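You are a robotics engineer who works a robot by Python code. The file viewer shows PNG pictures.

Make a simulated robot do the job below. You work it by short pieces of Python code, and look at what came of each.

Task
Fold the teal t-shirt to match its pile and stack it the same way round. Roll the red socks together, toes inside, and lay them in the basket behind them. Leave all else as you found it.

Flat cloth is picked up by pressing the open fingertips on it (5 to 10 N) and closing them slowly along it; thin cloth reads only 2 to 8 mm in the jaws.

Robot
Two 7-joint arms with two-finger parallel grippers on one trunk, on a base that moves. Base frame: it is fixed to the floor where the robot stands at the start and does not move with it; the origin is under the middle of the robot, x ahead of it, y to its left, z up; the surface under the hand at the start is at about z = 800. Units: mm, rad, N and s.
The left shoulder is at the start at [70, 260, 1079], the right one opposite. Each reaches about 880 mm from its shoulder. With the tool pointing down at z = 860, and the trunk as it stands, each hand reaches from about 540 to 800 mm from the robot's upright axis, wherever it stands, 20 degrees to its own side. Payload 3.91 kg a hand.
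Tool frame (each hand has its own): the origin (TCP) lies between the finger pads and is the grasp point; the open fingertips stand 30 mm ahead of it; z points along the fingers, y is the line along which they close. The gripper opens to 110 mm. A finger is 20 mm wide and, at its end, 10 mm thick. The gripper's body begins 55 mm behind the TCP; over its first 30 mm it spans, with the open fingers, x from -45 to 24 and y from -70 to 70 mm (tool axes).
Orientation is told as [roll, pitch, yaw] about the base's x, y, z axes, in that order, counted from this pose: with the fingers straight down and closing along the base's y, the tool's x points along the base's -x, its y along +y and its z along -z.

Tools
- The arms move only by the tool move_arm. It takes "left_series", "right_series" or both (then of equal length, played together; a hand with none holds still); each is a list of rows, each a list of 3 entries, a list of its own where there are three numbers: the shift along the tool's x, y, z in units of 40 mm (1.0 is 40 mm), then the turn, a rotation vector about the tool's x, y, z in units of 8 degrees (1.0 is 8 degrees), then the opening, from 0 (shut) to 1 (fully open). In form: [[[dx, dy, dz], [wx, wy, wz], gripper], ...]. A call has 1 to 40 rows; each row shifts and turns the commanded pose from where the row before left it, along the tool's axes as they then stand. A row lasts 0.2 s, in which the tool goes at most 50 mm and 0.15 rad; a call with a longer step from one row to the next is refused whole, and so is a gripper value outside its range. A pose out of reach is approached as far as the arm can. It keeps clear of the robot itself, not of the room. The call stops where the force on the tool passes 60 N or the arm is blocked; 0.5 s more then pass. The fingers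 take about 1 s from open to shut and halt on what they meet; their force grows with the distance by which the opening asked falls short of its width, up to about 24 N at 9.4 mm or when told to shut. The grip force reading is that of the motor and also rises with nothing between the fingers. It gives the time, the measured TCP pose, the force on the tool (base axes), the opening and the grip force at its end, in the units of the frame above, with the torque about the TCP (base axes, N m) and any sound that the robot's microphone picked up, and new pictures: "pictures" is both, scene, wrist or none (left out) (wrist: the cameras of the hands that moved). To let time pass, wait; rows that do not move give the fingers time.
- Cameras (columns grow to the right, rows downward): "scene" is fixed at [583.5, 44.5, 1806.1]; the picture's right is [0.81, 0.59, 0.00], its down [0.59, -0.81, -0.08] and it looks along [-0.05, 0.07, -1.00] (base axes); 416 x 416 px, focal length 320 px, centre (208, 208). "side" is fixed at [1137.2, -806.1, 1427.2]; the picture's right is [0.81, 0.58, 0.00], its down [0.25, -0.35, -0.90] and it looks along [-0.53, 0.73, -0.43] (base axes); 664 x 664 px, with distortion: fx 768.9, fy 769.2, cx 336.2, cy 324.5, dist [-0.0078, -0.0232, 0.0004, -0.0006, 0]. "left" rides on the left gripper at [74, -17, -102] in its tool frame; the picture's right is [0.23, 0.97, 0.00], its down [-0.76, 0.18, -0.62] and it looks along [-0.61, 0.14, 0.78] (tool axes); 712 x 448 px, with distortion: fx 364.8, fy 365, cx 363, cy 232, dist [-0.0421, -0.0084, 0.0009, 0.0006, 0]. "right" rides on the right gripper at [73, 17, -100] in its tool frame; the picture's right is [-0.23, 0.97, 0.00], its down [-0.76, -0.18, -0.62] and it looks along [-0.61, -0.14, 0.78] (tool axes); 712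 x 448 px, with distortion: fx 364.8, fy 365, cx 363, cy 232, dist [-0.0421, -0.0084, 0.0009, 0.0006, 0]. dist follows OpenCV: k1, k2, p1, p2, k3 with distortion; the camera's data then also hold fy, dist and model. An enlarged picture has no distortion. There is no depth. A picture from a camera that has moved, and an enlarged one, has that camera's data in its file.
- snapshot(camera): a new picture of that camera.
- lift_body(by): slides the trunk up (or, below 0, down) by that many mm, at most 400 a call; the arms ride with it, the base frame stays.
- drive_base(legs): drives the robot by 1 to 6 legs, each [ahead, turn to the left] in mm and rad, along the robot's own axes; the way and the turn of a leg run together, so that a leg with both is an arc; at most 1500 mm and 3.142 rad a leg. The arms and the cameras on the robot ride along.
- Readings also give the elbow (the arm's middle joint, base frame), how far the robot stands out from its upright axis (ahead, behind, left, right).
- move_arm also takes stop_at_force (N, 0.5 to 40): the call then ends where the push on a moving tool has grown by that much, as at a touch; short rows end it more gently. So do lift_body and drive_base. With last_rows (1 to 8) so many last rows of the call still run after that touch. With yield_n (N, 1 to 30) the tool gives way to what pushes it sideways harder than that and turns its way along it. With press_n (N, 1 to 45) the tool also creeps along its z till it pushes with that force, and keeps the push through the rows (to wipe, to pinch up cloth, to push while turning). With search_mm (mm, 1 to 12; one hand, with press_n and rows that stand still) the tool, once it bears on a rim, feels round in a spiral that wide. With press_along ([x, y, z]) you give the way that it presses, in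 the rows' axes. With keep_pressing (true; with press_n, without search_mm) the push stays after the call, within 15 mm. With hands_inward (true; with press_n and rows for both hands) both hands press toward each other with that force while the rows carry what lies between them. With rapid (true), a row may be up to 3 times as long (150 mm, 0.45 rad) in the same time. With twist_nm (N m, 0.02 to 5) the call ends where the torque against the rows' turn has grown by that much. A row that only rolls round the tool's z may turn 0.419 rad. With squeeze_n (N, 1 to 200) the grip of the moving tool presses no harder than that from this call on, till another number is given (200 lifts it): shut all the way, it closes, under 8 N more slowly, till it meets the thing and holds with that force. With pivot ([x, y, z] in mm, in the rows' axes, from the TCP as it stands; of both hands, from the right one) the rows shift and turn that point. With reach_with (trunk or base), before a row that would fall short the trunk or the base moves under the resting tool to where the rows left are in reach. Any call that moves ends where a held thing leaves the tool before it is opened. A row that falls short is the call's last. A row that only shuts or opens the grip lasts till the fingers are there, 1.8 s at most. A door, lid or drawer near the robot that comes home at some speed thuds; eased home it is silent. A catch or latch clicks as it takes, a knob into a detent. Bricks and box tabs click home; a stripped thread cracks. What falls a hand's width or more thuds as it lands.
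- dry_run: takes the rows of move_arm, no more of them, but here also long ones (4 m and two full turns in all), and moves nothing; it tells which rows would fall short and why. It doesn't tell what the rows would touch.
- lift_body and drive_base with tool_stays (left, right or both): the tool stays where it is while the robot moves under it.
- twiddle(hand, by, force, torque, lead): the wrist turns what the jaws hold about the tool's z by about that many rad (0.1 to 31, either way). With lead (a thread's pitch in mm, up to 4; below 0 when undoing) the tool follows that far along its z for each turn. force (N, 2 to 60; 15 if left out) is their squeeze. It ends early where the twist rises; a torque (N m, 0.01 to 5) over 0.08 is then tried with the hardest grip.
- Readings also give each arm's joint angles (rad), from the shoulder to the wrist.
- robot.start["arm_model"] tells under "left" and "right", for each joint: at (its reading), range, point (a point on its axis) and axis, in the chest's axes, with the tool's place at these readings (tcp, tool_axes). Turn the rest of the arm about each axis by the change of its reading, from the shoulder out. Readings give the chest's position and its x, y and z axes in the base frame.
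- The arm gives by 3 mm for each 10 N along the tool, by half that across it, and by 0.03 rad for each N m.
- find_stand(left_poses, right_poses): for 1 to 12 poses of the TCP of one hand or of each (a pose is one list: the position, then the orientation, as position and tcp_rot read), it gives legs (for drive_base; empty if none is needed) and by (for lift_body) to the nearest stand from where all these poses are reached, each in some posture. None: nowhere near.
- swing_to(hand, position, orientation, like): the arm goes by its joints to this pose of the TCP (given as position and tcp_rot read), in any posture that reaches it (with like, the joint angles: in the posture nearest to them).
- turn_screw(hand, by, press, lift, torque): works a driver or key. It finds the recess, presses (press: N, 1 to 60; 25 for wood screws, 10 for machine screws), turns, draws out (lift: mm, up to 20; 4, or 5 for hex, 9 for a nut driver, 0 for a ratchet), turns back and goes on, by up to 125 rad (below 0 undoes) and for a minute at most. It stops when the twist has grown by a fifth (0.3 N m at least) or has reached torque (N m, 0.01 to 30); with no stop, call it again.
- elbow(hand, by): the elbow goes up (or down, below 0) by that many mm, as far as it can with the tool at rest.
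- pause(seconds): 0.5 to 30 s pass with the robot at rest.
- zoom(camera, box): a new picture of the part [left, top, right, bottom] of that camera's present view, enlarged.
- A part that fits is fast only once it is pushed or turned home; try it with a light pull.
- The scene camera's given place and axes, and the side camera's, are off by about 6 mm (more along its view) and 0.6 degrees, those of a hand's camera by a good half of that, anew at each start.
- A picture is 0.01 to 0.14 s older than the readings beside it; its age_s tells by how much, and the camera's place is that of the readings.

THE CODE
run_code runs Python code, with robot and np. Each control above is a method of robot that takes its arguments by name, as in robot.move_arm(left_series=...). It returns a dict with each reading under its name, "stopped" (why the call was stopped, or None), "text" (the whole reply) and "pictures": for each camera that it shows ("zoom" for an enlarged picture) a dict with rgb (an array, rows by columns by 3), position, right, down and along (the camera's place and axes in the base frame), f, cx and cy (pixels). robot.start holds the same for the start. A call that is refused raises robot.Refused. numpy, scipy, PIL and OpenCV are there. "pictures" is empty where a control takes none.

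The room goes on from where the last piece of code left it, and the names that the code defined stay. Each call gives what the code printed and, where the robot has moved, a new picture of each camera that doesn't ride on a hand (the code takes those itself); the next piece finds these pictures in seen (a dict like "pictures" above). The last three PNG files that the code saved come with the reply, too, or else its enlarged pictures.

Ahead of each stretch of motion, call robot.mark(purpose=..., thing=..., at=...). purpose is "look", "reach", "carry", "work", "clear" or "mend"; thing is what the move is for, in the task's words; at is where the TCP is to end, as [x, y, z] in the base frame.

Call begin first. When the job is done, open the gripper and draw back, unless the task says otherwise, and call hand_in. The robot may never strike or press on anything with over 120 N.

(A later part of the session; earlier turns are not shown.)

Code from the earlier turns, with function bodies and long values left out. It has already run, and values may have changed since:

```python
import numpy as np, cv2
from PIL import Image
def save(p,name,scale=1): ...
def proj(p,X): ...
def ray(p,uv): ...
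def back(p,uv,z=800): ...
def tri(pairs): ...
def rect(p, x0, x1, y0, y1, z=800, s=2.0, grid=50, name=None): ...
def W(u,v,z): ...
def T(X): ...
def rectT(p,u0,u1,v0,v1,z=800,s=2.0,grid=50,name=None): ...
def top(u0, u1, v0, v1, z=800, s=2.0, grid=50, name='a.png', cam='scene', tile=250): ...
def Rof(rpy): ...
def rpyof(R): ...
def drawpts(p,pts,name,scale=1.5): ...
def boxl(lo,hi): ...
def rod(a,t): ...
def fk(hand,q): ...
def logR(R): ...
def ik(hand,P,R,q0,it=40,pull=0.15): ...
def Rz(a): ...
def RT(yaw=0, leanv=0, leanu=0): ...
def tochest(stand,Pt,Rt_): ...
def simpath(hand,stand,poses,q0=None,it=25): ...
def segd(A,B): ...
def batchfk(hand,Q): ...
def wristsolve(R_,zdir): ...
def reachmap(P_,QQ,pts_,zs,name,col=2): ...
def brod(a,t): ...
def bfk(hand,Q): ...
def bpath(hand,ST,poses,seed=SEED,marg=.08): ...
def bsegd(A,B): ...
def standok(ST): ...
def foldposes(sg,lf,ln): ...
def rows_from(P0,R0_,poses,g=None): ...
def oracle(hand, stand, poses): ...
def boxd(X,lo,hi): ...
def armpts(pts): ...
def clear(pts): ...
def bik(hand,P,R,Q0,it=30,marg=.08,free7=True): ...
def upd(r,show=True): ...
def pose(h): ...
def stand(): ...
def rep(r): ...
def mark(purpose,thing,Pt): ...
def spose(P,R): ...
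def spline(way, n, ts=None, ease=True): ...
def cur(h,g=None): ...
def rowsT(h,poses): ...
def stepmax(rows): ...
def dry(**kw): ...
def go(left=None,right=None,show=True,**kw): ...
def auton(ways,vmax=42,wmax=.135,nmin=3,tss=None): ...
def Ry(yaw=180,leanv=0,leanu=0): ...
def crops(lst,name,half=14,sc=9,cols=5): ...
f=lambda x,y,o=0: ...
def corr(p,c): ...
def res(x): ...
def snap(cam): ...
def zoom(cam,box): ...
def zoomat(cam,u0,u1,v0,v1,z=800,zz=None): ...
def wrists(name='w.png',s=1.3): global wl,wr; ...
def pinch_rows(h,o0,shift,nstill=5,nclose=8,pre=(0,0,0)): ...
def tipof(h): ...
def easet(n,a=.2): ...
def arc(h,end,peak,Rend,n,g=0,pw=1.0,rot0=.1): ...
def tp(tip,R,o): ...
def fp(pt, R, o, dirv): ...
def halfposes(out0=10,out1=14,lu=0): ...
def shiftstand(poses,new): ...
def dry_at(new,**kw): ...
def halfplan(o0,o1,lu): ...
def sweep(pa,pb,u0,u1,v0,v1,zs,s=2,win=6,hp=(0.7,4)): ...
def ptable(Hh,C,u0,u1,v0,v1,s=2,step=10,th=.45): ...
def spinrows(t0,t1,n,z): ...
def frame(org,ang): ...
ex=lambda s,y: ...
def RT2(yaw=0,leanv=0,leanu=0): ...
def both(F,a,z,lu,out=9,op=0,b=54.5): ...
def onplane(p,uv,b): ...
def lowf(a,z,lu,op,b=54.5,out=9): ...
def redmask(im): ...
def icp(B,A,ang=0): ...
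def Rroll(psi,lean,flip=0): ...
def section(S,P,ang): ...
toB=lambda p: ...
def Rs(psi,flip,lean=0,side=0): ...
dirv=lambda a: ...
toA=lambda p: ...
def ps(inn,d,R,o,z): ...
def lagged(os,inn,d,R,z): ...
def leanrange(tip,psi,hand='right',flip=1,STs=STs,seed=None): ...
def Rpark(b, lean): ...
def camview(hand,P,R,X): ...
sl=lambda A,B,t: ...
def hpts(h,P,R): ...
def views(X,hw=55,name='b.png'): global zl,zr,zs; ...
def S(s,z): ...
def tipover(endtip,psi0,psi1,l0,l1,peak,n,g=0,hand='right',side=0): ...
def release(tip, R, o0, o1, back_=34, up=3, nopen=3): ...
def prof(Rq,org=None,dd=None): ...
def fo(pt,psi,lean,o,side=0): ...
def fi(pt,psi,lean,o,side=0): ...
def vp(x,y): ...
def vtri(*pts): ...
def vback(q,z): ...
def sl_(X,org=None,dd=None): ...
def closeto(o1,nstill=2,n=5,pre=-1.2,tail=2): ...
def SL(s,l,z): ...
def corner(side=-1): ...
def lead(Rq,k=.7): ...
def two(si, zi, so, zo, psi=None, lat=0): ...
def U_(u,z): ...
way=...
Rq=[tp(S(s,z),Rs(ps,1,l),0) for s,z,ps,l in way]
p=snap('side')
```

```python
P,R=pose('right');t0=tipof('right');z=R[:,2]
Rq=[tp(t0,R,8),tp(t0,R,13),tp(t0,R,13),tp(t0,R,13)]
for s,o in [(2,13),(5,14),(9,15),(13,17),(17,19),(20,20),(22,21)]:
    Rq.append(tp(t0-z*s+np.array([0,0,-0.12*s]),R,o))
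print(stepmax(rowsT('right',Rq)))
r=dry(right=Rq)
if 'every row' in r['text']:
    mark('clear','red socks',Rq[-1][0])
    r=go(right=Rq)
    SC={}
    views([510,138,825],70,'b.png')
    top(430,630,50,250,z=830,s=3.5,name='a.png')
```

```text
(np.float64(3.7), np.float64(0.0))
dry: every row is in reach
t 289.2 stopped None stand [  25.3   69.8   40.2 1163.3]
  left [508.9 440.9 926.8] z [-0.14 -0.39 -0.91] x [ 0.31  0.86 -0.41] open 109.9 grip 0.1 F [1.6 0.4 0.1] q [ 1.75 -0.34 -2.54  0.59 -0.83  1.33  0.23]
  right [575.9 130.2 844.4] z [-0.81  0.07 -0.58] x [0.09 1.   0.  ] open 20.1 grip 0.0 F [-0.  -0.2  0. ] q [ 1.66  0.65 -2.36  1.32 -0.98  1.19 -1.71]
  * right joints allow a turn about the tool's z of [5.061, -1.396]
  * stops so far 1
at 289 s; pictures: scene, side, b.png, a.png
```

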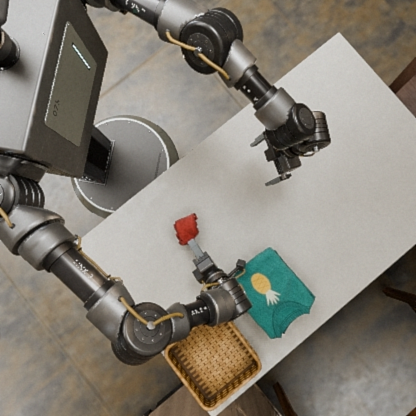

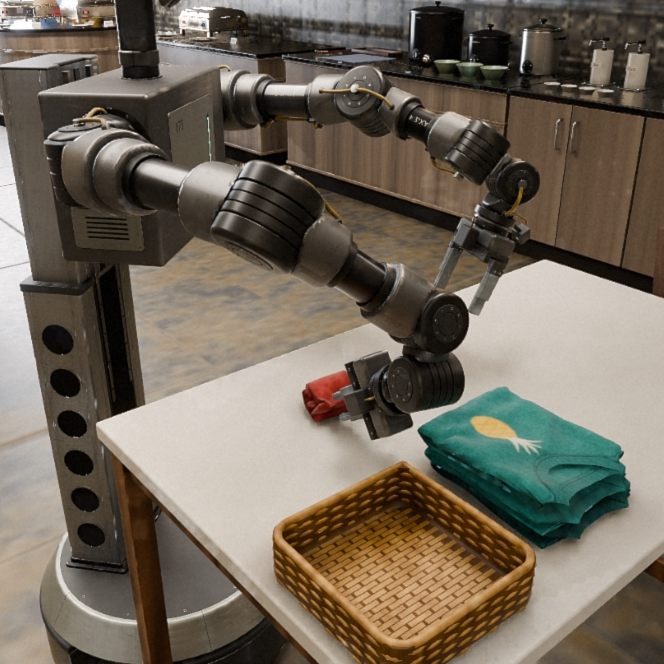

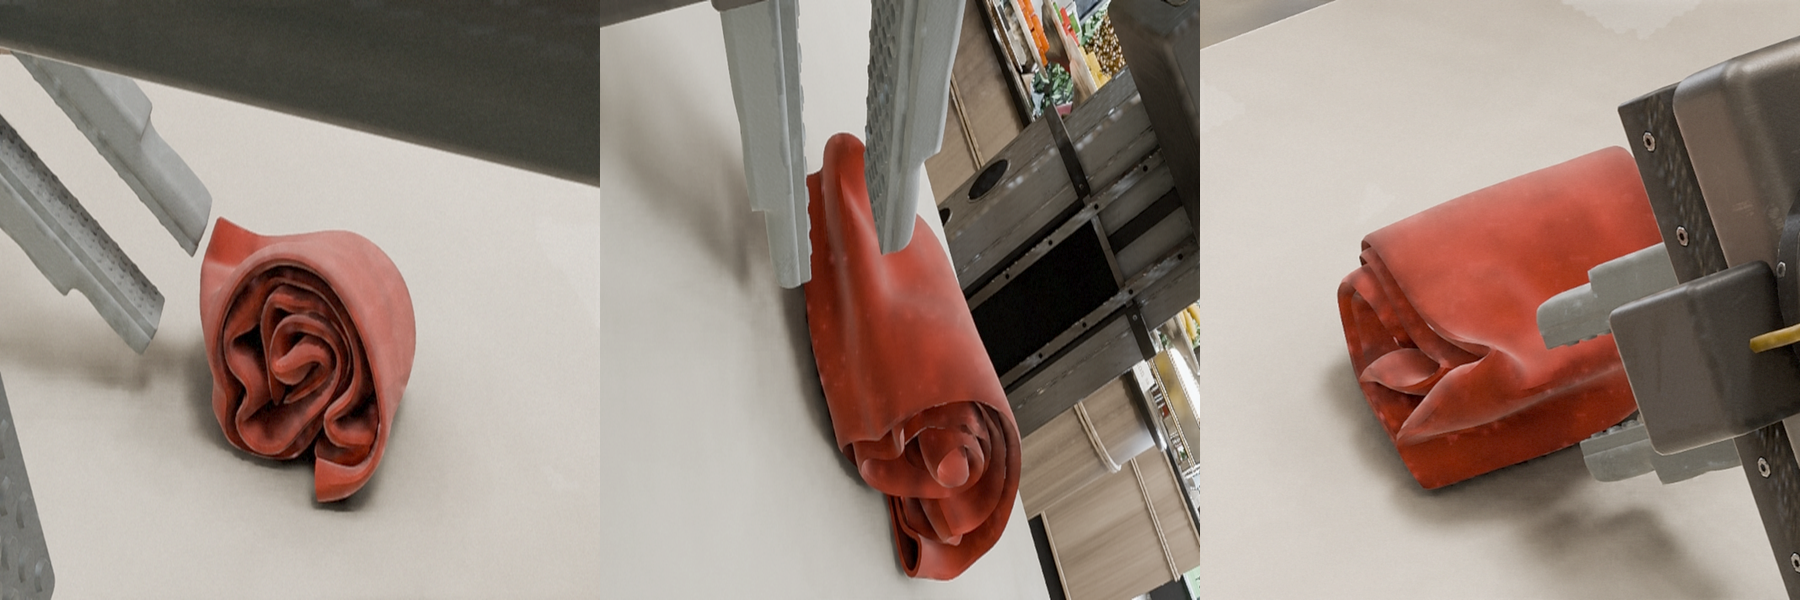

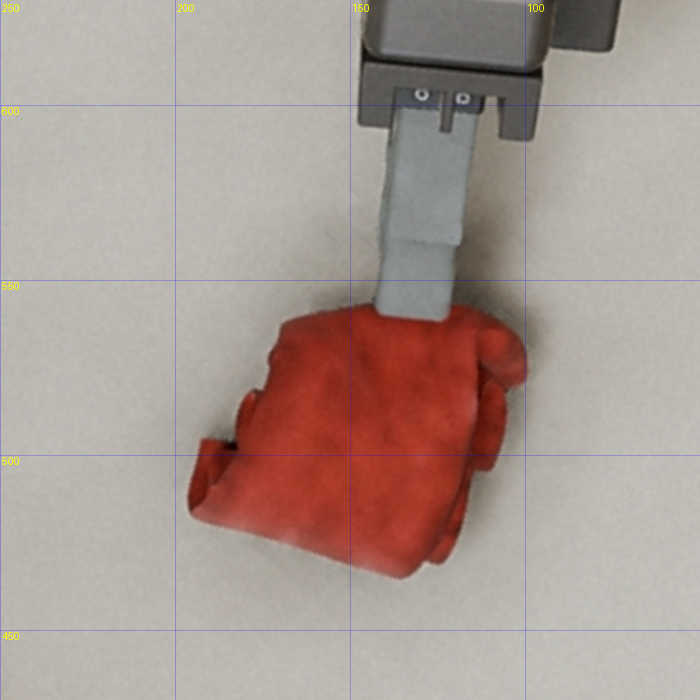

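```python
C=np.array([505.5,148.5]);PSG=-11
P,R=pose('right');t0=tipof('right')
way=[cur('right',20/110),
     tp([556,134,848],Rs(-6,1,46),36),
     tp([541,141,876],Rs(-8,1,27),68),
     tp([514,147,878],Rs(-10,1,8),96),
     tp([C[0],C[1],852],Rs(PSG,1,0),102),
     tp([C[0],C[1],820],Rs(PSG,1,0),100),
     tp([C[0],C[1],807],Rs(PSG,1,0),96)]
Rq=spline(way,16)
print(stepmax(rowsT('right',Rq)))
dd=dirv(PSG)
for p in Rq:
    t=p[0]+30*p[1][:,2];y=p[1][:,1]*np.sign(p[1][:2,1]@dd[:2]);o=p[2]*110
    out=[]
    for sg in(-1,1):
        best=1e9
        for k in (0,10):
            for b in (0,15,30):
                q=t+sg*y*(o/2+k)-b*p[1][:,2];s=(q[:2]-C)@dd[:2]
                best=min(best,np.hypot(s,q[2]-827)-37)
        out.append(round(best,1))
    print(t.round(1),round(o),out)
dry(right=Rq)
B=np.array([825,-25.])
dry(right=[Rq[-1],tp([C[0]+10,C[1]-5,900],Rs(PSG,1,0),35),tp([680,60,925],Rs(-8,1,0),35),tp([B[0],B[1],900],Rs(-5,1,0),35),tp([B[0],B[1],812],Rs(-5,1,0),35),tp([B[0],B[1],930],Rs(-5,1,0),90)])
z1=zoom('side',[265,440,545,664]);z2=zoom('scene',[155,305,275,416])
Image.fromarray(np.hstack([np.array(Image.fromarray(z['rgb']).resize((int(800*z['rgb'].shape[1]/z['rgb'].shape[0]),800),Image.LANCZOS)) for z in(z1,z2)])).save('a.png')
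print(z1['rgb'].shape,z2['rgb'].shape)
```

```text
(np.float64(22.0), np.float64(0.084))
[552.3 132.5 829.9] 22 [np.float64(4.7), np.float64(18.7)]
[553.8 132.9 836.4] 26 [np.float64(8.3), np.float64(21.7)]
[555.6 133.7 845.6] 34 [np.float64(14.0), np.float64(26.7)]
[556.  135.  854.8] 42 [np.float64(18.8), np.float64(32.0)]
[552.9 136.8 863.9] 50 [np.float64(22.7), np.float64(34.9)]
[547.6 138.7 871.4] 58 [np.float64(26.1), np.float64(36.5)]
[542.  140.6 875.7] 66 [np.float64(27.8), np.float64(37.4)]
[536.4 142.3 876.8] 74 [np.float64(27.3), np.float64(37.3)]
[529.3 143.9 877.6] 81 [np.float64(27.8), np.float64(36.1)]
[521.7 145.5 878. ] 88 [np.float64(29.7), np.float64(34.8)]
[514.9 146.8 878. ] 95 [np.float64(32.2), np.float64(34.5)]
[507.9 148.1 868.7] 99 [np.float64(28.1), np.float64(27.5)]
[505.5 148.5 848.2] 102 [np.float64(18.1), np.float64(18.1)]
[505.5 148.5 826.2] 100 [np.float64(13.2), np.float64(13.2)]
[505.5 148.5 812.5] 98 [np.float64(11.9), np.float64(11.9)]
[505.5 148.5 807. ] 96 [np.float64(11.3), np.float64(11.3)]
dry: every row is in reach
dry: every row is in reach
(664, 664, 3) (416, 416, 3)
at 289 s; pictures: scene, side, a.png
```

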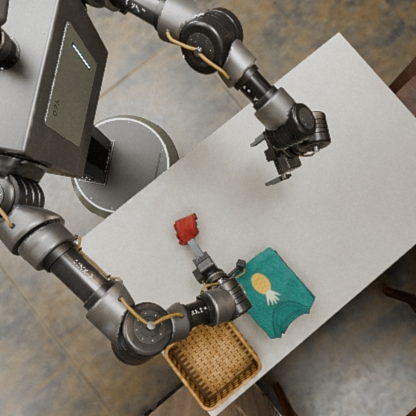

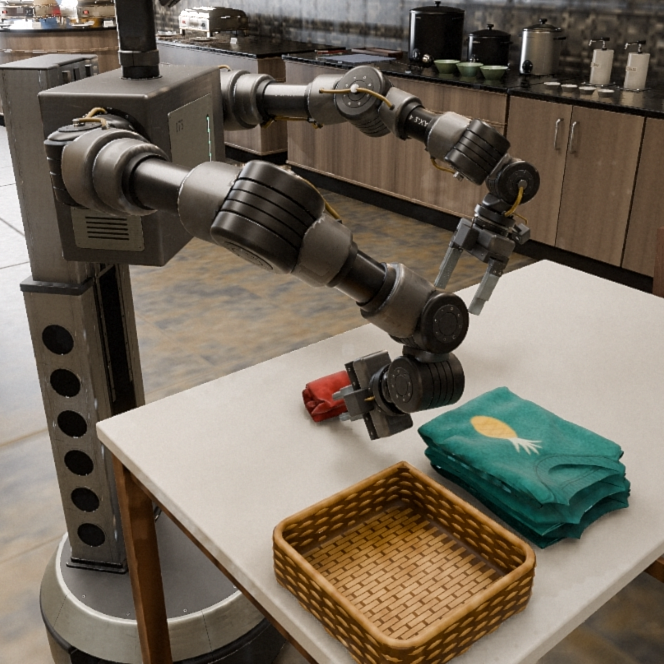

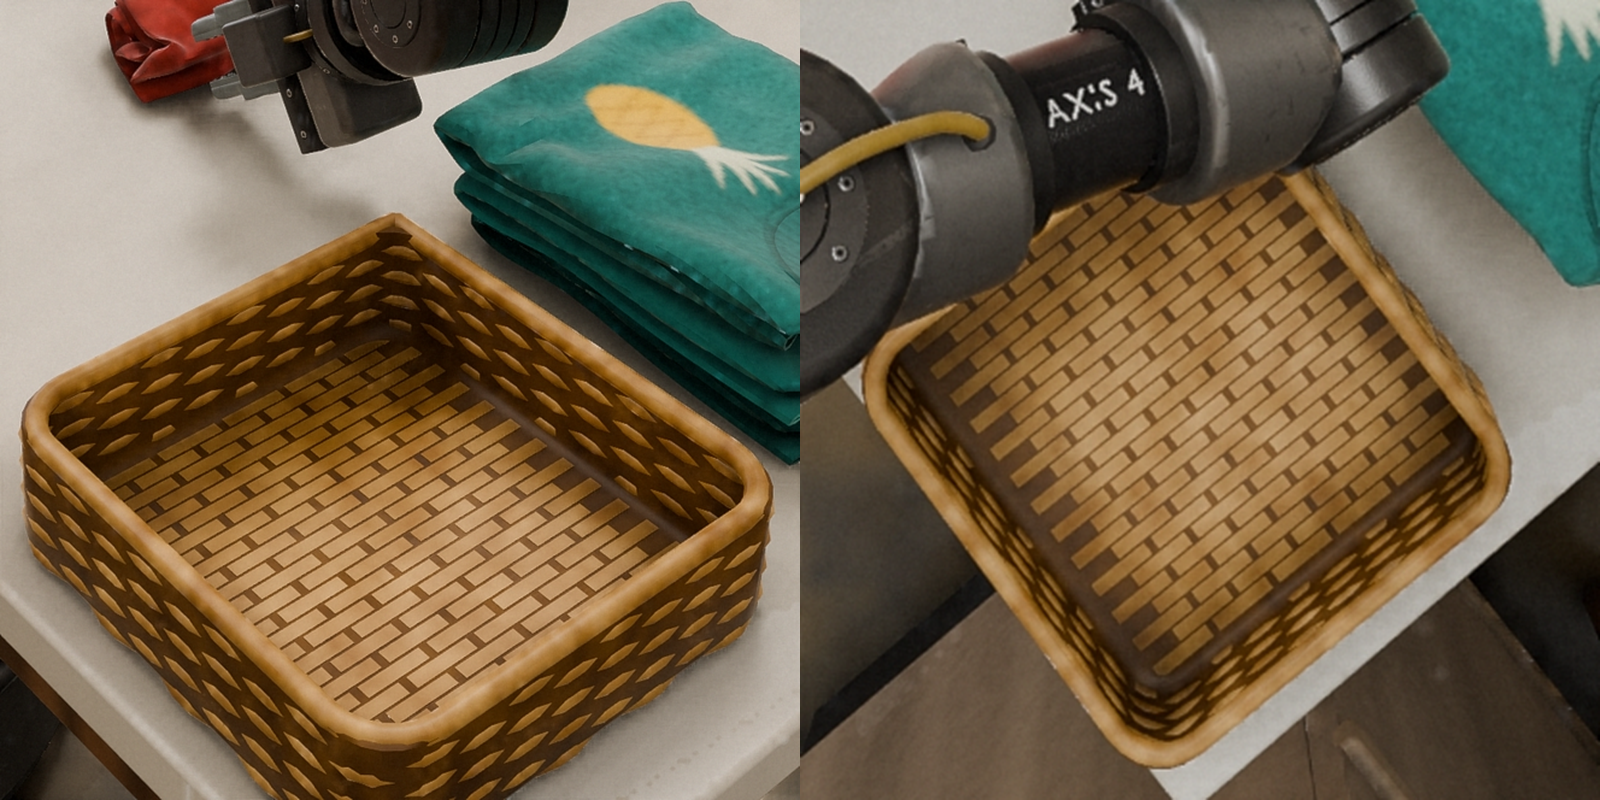

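```python
for a,b in [((757,468),(696,452)),((365,733),(350,752)),((40,405),(77,372))]:
    try:
        X,e=tri([(z1,np.array(a)*664/800),(z2,np.array(b)*416/800)]);print(T(X).round(1),np.round(e,1))
    except Exception as ex: print(ex)
mark('reach','red socks',Rq[-1][0])
r=go(right=lead(Rq,.7))
SC={}
views([505,148,828],70,'b.png')
```

```text
[941.2  61.1 854.7] [2.3 2.3]
[ 937.2 -135.1  854.6] [1.2 1.2]
[ 741.4 -123.   856.4] [0.2 0.2]
t 292.6 stopped None stand [  25.3   69.8   40.2 1163.1]
  left [509.  441.  926.8] z [-0.14 -0.39 -0.91] x [ 0.31  0.86 -0.41] open 109.9 grip 0.0 F [ 1.6  0.4 -0.1] q [ 1.75 -0.34 -2.54  0.59 -0.84  1.33  0.23]
  right [505.3 148.5 837.2] z [-0. -0. -1.] x [ 0.19  0.98 -0.  ] open 96.4 grip 0.0 F [ 0.3  0.1 -0.4] q [ 1.77  0.62 -2.14  2.2  -1.11 -0.12 -0.75]
  * right joints allow a turn about the tool's z of [3.665, -2.269]
  * stops so far 1
at 293 s; pictures: scene, side, b.png
```

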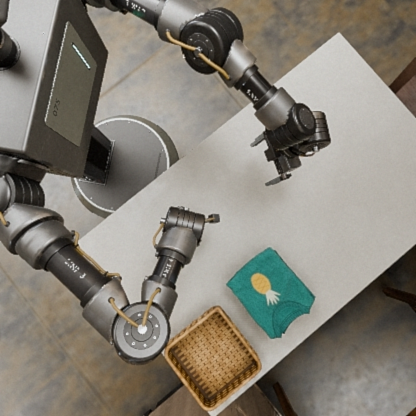

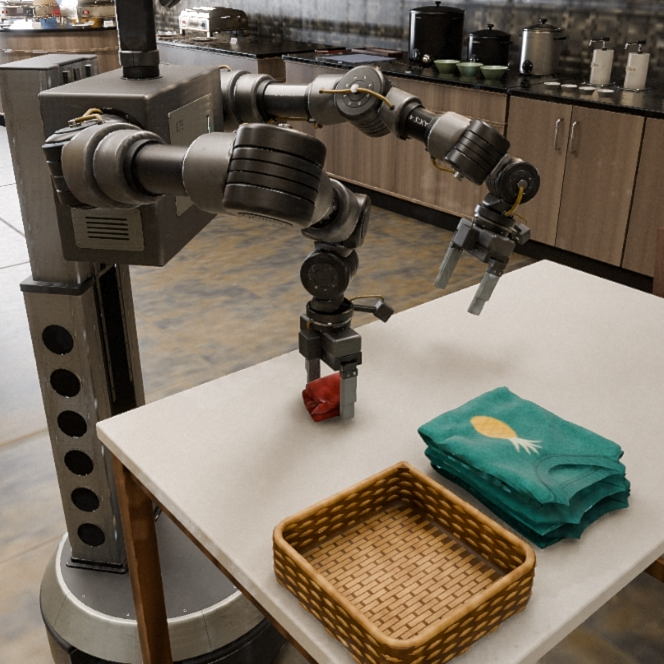

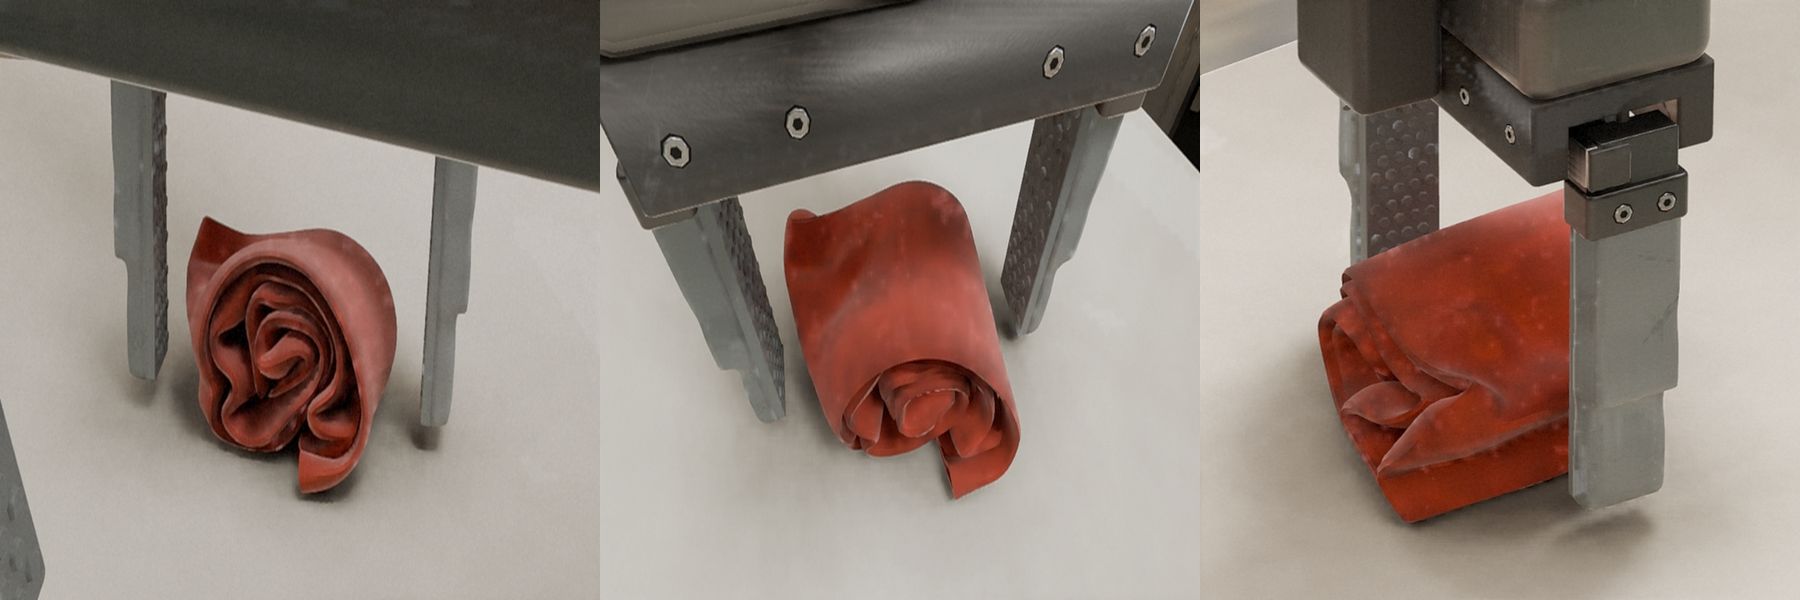

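```python
RG=Rs(PSG,1,0)
Rq=[tp([C[0],C[1],805],RG,o) for o in (84,72,63,55,48,42,37,34,34,34)]
mark('reach','red socks',Rq[-1][0])
r=go(right=Rq)
SC={}
views([505,148,835],70,'b.png')
```

```text
t 300.5 stopped None stand [  25.3   69.8   40.2 1163.1]
  left [508.9 440.9 926.8] z [-0.14 -0.39 -0.91] x [ 0.31  0.86 -0.41] open 109.9 grip 0.1 F [1.8 0.3 0.1] q [ 1.75 -0.34 -2.54  0.59 -0.84  1.33  0.23]
  right [505.6 148.2 834.7] z [-0.    0.01 -1.  ] x [0.19 0.98 0.01] open 34.3 grip 0.4 F [0.4 0.1 0.5] q [ 1.76  0.63 -2.14  2.2  -1.1  -0.13 -0.76]
  * right joints allow a turn about the tool's z of [3.665, -2.269]
  * stops so far 1
at 301 s; pictures: scene, side, b.png
```

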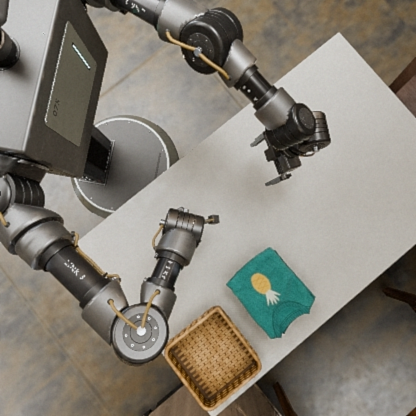

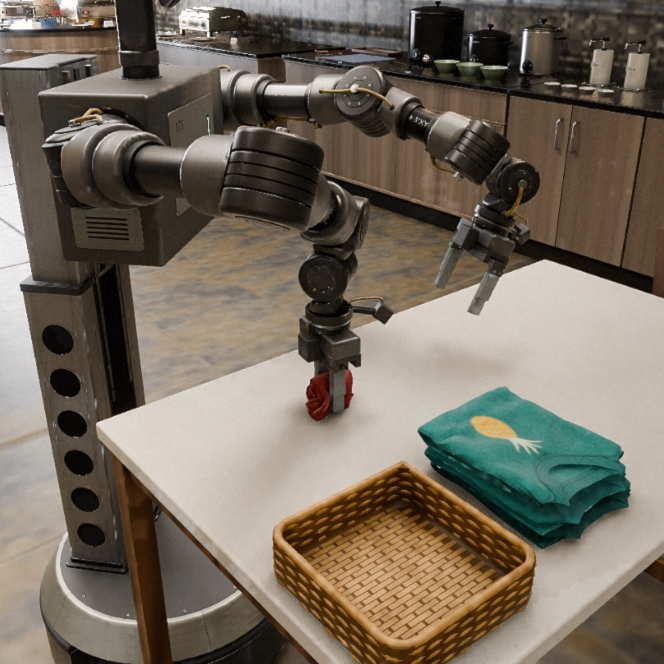

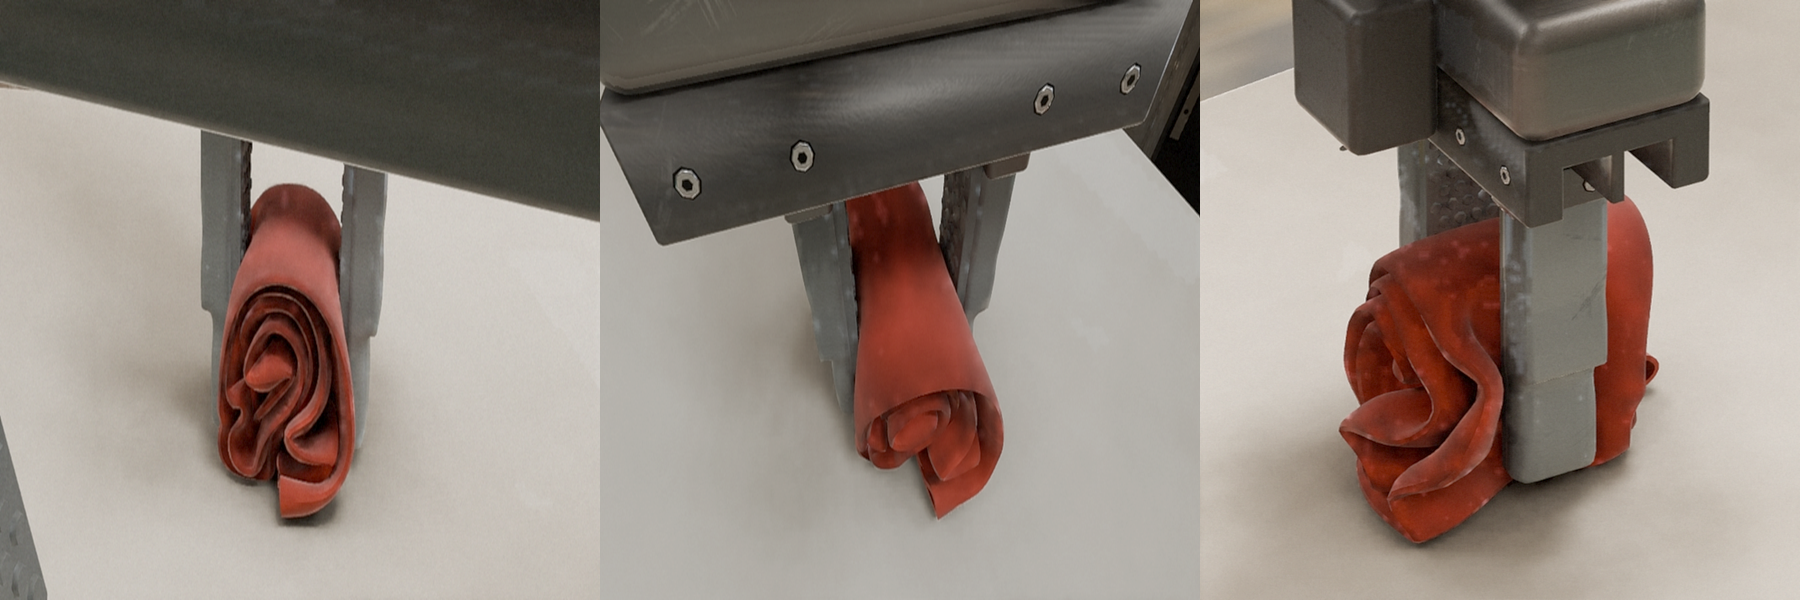

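```python
OG=26
Rq=[tp([C[0],C[1],805],RG,OG),tp([C[0],C[1],805],RG,OG)]
way=[Rq[-1],tp([C[0]+1,C[1]-.5,825],RG,OG),tp([C[0]+14,C[1]-7,862],RG,OG)]
Rq+=spline(way,7)
mark('carry','red socks',[835,-35,843])
r=go(right=Rq)
SC={}
views([519,141,885],70,'b.png')
```

```text
t 302.7 stopped None stand [  25.3   69.8   40.2 1162.7]
  left [509.  440.8 926.9] z [-0.14 -0.39 -0.91] x [ 0.31  0.86 -0.41] open 109.9 grip 0.0 F [ 1.6  0.4 -0.2] q [ 1.75 -0.34 -2.54  0.59 -0.84  1.33  0.23]
  right [519.6 142.2 892.9] z [ 0.   -0.01 -1.  ] x [ 0.19  0.98 -0.  ] open 26.4 grip 1.3 F [ 0.3  0.2 -0.4] q [ 1.92  0.67 -2.11  2.24 -1.16  0.02 -0.76]
  * right joints allow a turn about the tool's z of [3.665, -2.269]
  * stops so far 1
at 303 s; pictures: scene, side, b.png
```

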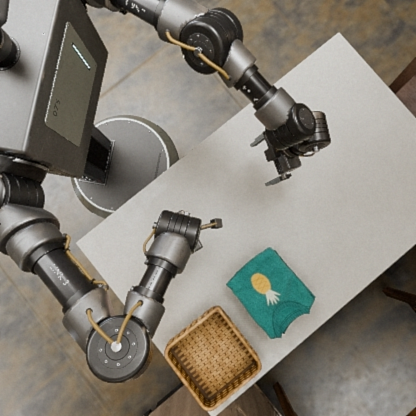

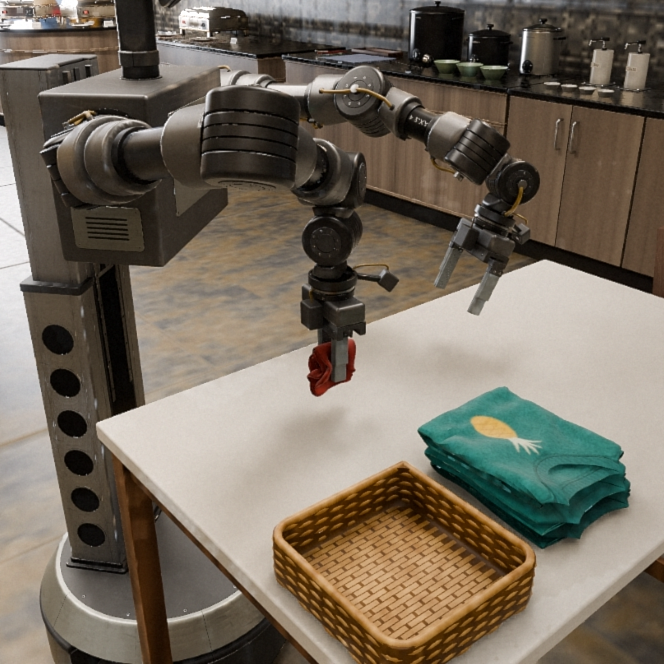

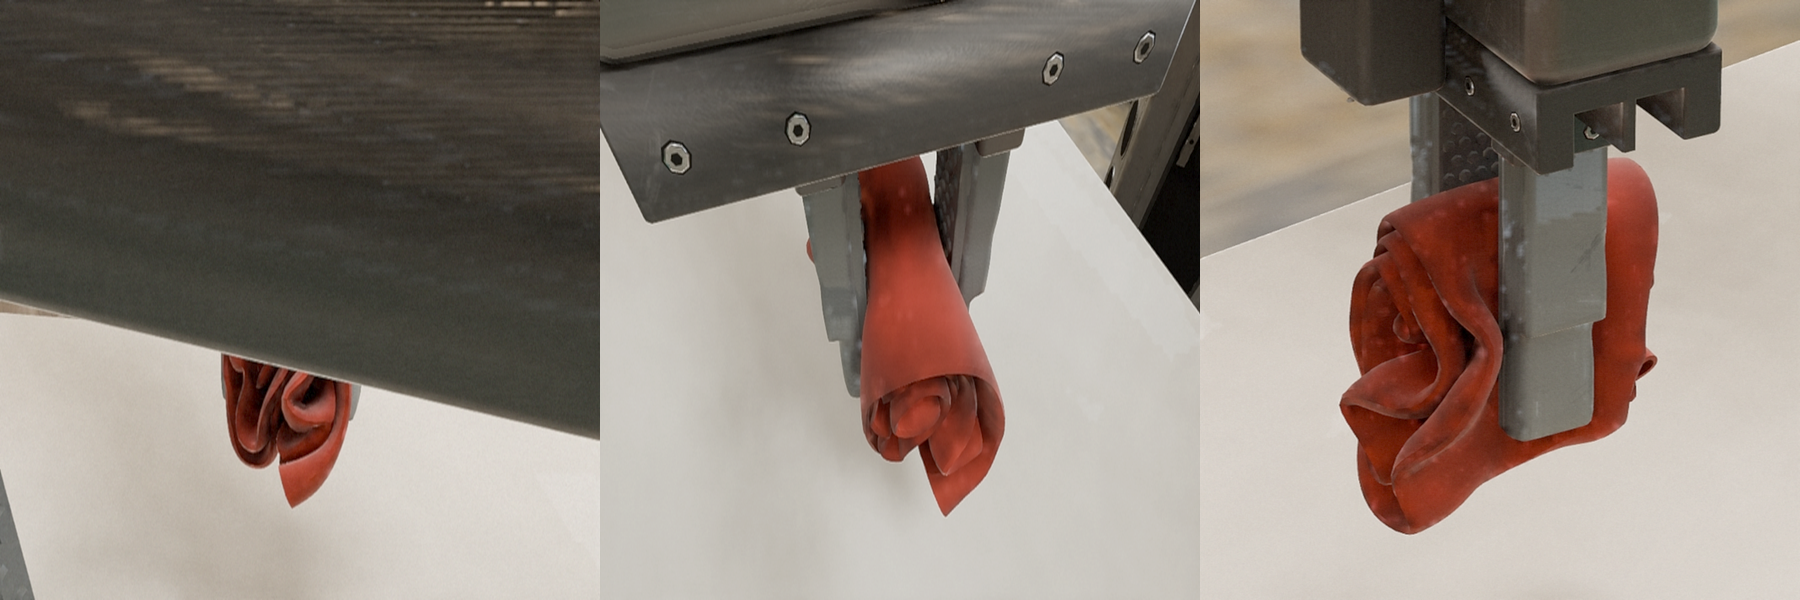

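```python
pa=zoomat('scene',760,920,-110,45,806);pb=zoomat('side',760,920,-110,45,806)
Z,Sc=sweep(pa,pb,780,880,-50,30,np.arange(796,822,1.),s=2,win=12)
print(np.percentile(Z,[10,50,90]),np.percentile(Sc,[10,50,90]))
B=np.array([836,-33.]);PSB=-4
RB=Rs(PSB,1,0)
way=[cur('right',OG/110),tp([560,116,897],Rs(-10,1,0),OG),tp([680,42,915],Rs(-8,1,0),OG),tp([790,-18,906],Rs(-5,1,0),OG),tp([B[0]+12,B[1],868],RB,OG),tp([B[0]+14,B[1],835],RB,OG)]
Rq=spline(way,18)
print(stepmax(rowsT('right',Rq)))
r=dry(right=Rq)
if 'every row' in r['text']:
    mark('carry','red socks',[B[0],B[1],841])
    r=go(right=Rq)
    SC={}
    views([B[0]+14,B[1],845],70,'b.png')
```

```text
[804. 804. 804.] [0.74952596 0.80315818 0.84770578]
(np.float64(33.1), np.float64(0.012))
dry: every row is in reach
Traceback (most recent call last):
  File "code156", line 12, in <module>
    mark('carry','red socks',[B[0],B[1],841])
    ~~~~^^^^^^^^^^^^^^^^^^^^^^^^^^^^^^^^^^^^^
  File "code16", line 19, in mark
    def mark(purpose,thing,Pt): robot.mark(purpose=purpose,thing=thing,at=[round(float(x),1) for x in W(*Pt)])
                                                                                                      ~^^^^^
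  File "code4", line 4, in W
    def W(u,v,z): return u*U+v*V+z*Z
                         ~~~~~~~^~~~
ValueError: operands could not be broadcast together with shapes (3,) (200,160)
at 303 s; pictures: scene, side, 927_zoom.png, 929_zoom.png
```

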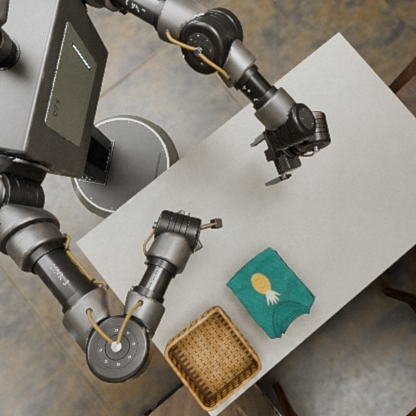

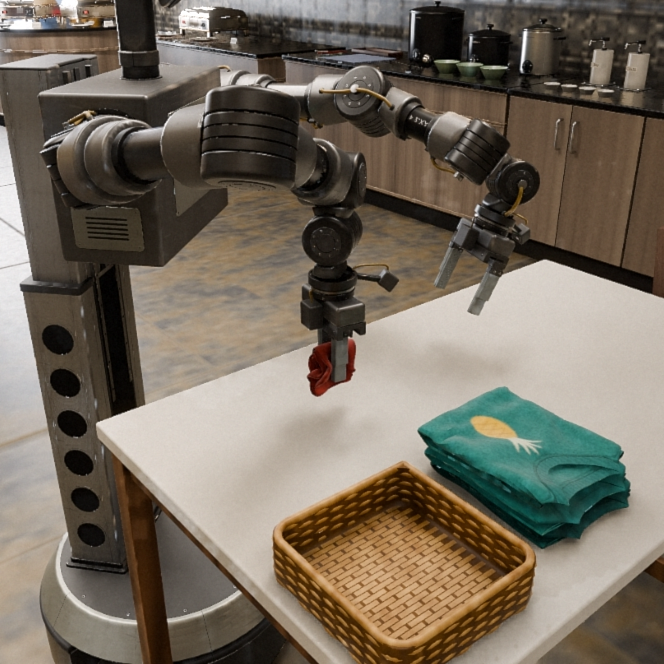

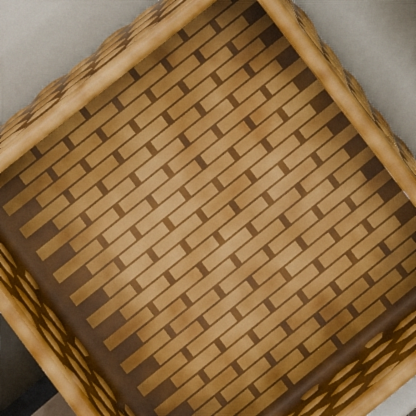

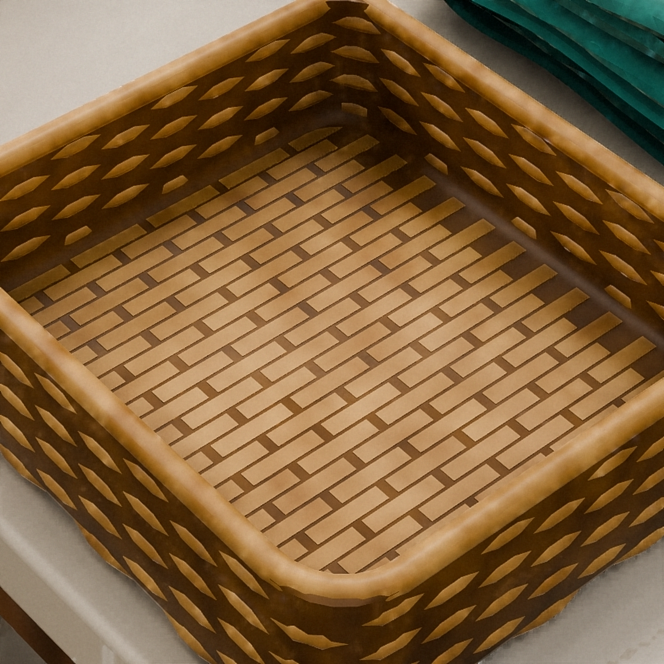

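```python
Z=np.array([0,0,1.])
print(W(836,-33,841),T(W(836,-33,841)))
r=dry(right=Rq)
if 'every row' in r['text']:
    mark('carry','red socks',[B[0],B[1],841])
    r=go(right=Rq)
    SC={}
    views([B[0]+14,B[1],845],70,'b.png')
```

```text
[ 803.18380461 -234.26646369  841.        ] [836. -33. 841.]
dry: every row is in reach
t 306.9 stopped None stand [  25.3   69.8   40.2 1163.1]
  left [508.9 440.8 926.9] z [-0.14 -0.39 -0.91] x [ 0.31  0.86 -0.41] open 109.9 grip 0.0 F [ 1.6  0.3 -0.5] q [ 1.75 -0.34 -2.54  0.59 -0.83  1.33  0.23]
  right [849.8 -33.  864.9] z [ 0. -0. -1.] x [0.07 1.   0.  ] open 26.4 grip 0.9 F [ 0.3  0.1 -0.4] q [ 1.75  0.85 -2.29  0.87 -1.18  0.46 -2.29]
  * right joints allow a turn about the tool's z of [5.585, -0.873]
  * stops so far 1
at 307 s; pictures: scene, side, b.png
```

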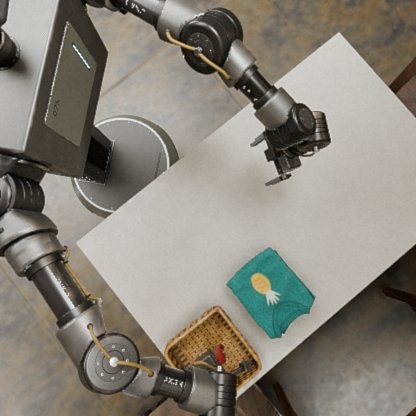

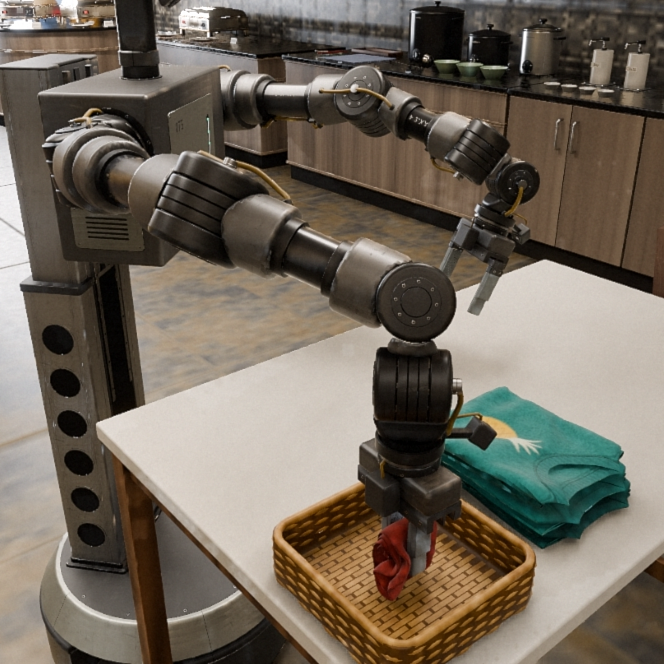

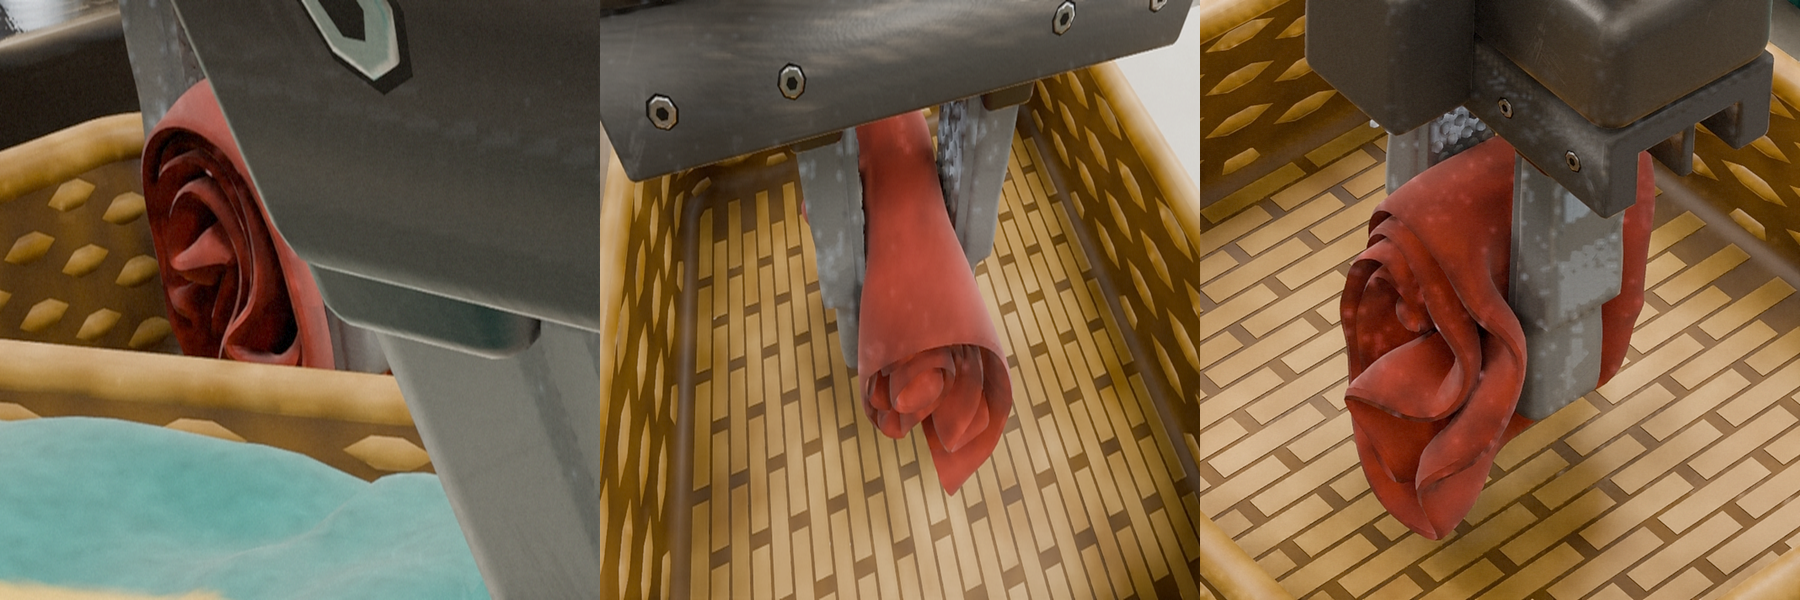

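```python
way=[cur('right',OG/110),tp([848,B[1],824],RB,OG),tp([841,B[1]+.5,815],RB,OG),tp([833,B[1]+1,810],RB,OG)]
Rq=spline(way,6)
for i,o in enumerate((26,31,37,44,51,58,66,75,85,94,98)):
    Rq.append(tp([833-0.15*i,B[1]+1,810+0.1*i],RB,o))
r=dry(right=Rq)
if 'every row' in r['text']:
    mark('carry','red socks',Rq[-1][0])
    r=go(right=Rq)
    SC={}
    views([833,B[1],832],70,'b.png')
```

```text
dry: every row is in reach
t 312.6 stopped None stand [  25.3   69.8   40.2 1163.7]
  left [509.  440.8 926.8] z [-0.14 -0.39 -0.91] x [ 0.31  0.86 -0.41] open 109.9 grip 0.1 F [1.6 0.4 0. ] q [ 1.75 -0.34 -2.54  0.59 -0.83  1.33  0.23]
  right [832.  -32.2 840.5] z [ 0.  0. -1.] x [0.06 1.   0.  ] open 98.0 grip 0.1 F [ 0.5  0.1 -0.2] q [ 1.69  0.91 -2.17  0.98 -1.18  0.34 -2.26]
  * right joints allow a turn about the tool's z of [5.411, -0.873]
  * stops so far 1
at 313 s; pictures: scene, side, b.png
```

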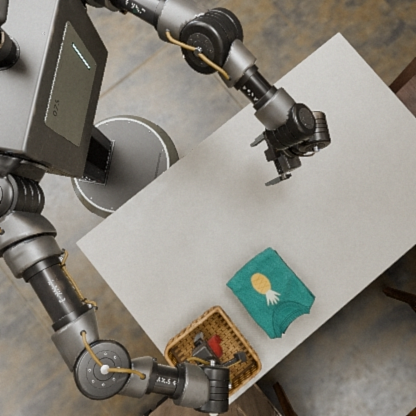

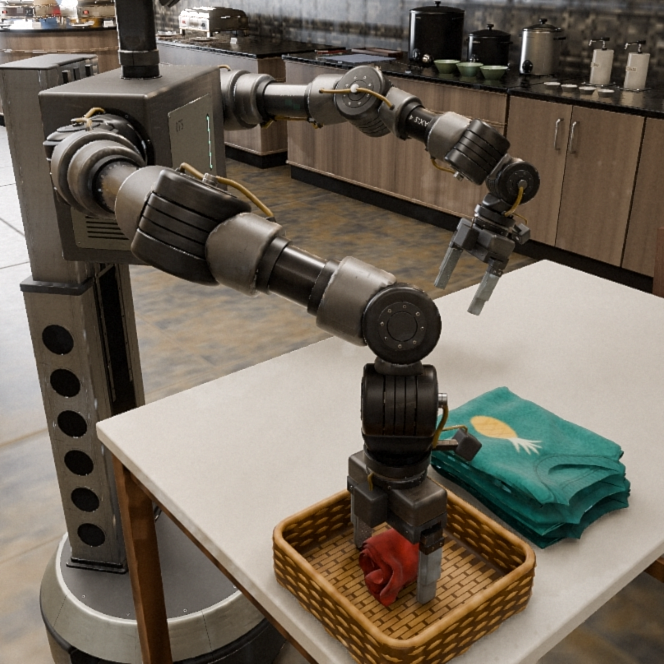

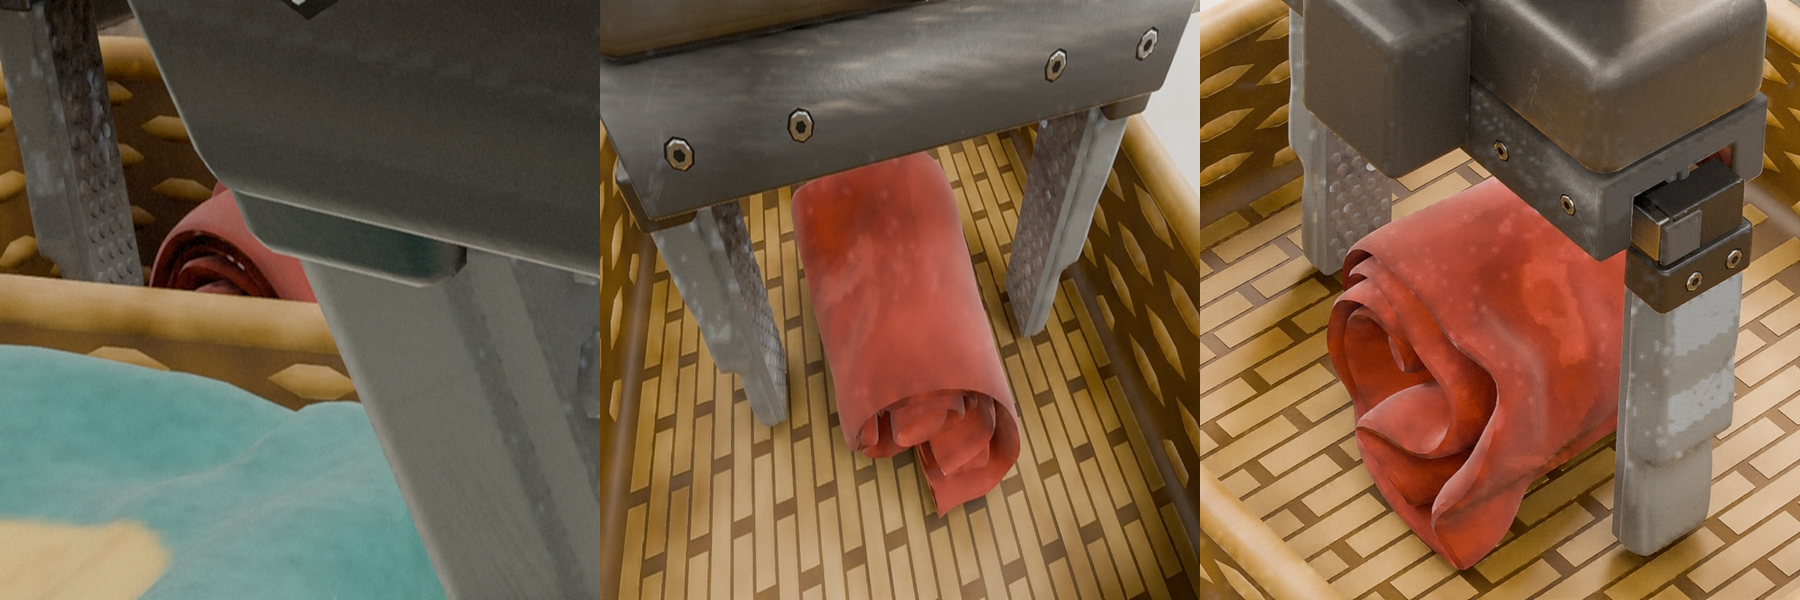

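```python
t0=tipof('right')
way=[cur('right',98/110),tp([t0[0],t0[1],850],RB,104),tp([t0[0]-3,t0[1],900],RB,110),tp([760,-20,955],Rs(-4,1,0),110),tp([600,10,975],Rs(-4,1,0),110)]
Rq=spline(way,13)
print(stepmax(rowsT('right',Rq)))
r=dry(right=Rq)
if 'every row' in r['text']:
    mark('clear','red socks',Rq[-1][0])
    r=go(right=Rq)
    SC={}
    top(680,1000,-170,340,z=830,s=2.4,name='a.png')
    z1=zoom('side',[330,500,460,630]);z2=zoom('side',[400,360,660,620])
    Image.fromarray(np.hstack([np.array(Image.fromarray(z['rgb']).resize((800,800),Image.LANCZOS)) for z in(z1,z2)])).save('b.png')
```

```text
(np.float64(36.3), np.float64(0.004))
dry: every row is in reach
t 315.6 stopped None stand [  25.3   69.8   40.2 1162.8]
  left [508.9 440.9 926.8] z [-0.14 -0.39 -0.91] x [ 0.31  0.86 -0.41] open 109.9 grip 0.1 F [ 1.5  0.4 -0.2] q [ 1.75 -0.34 -2.54  0.59 -0.84  1.33  0.23]
  right [ 599.9   10.7 1005.3] z [-0.   -0.01 -1.  ] x [ 0.07  1.   -0.01] open 109.6 grip 0.0 F [ 0.4  0.2 -0.2] q [ 2.37  1.07 -2.24  2.21 -1.42  0.32 -1.34]
  * right joints allow a turn about the tool's z of [4.189, -1.571]
  * stops so far 1
at 316 s; pictures: scene, side, a.png, b.png
```

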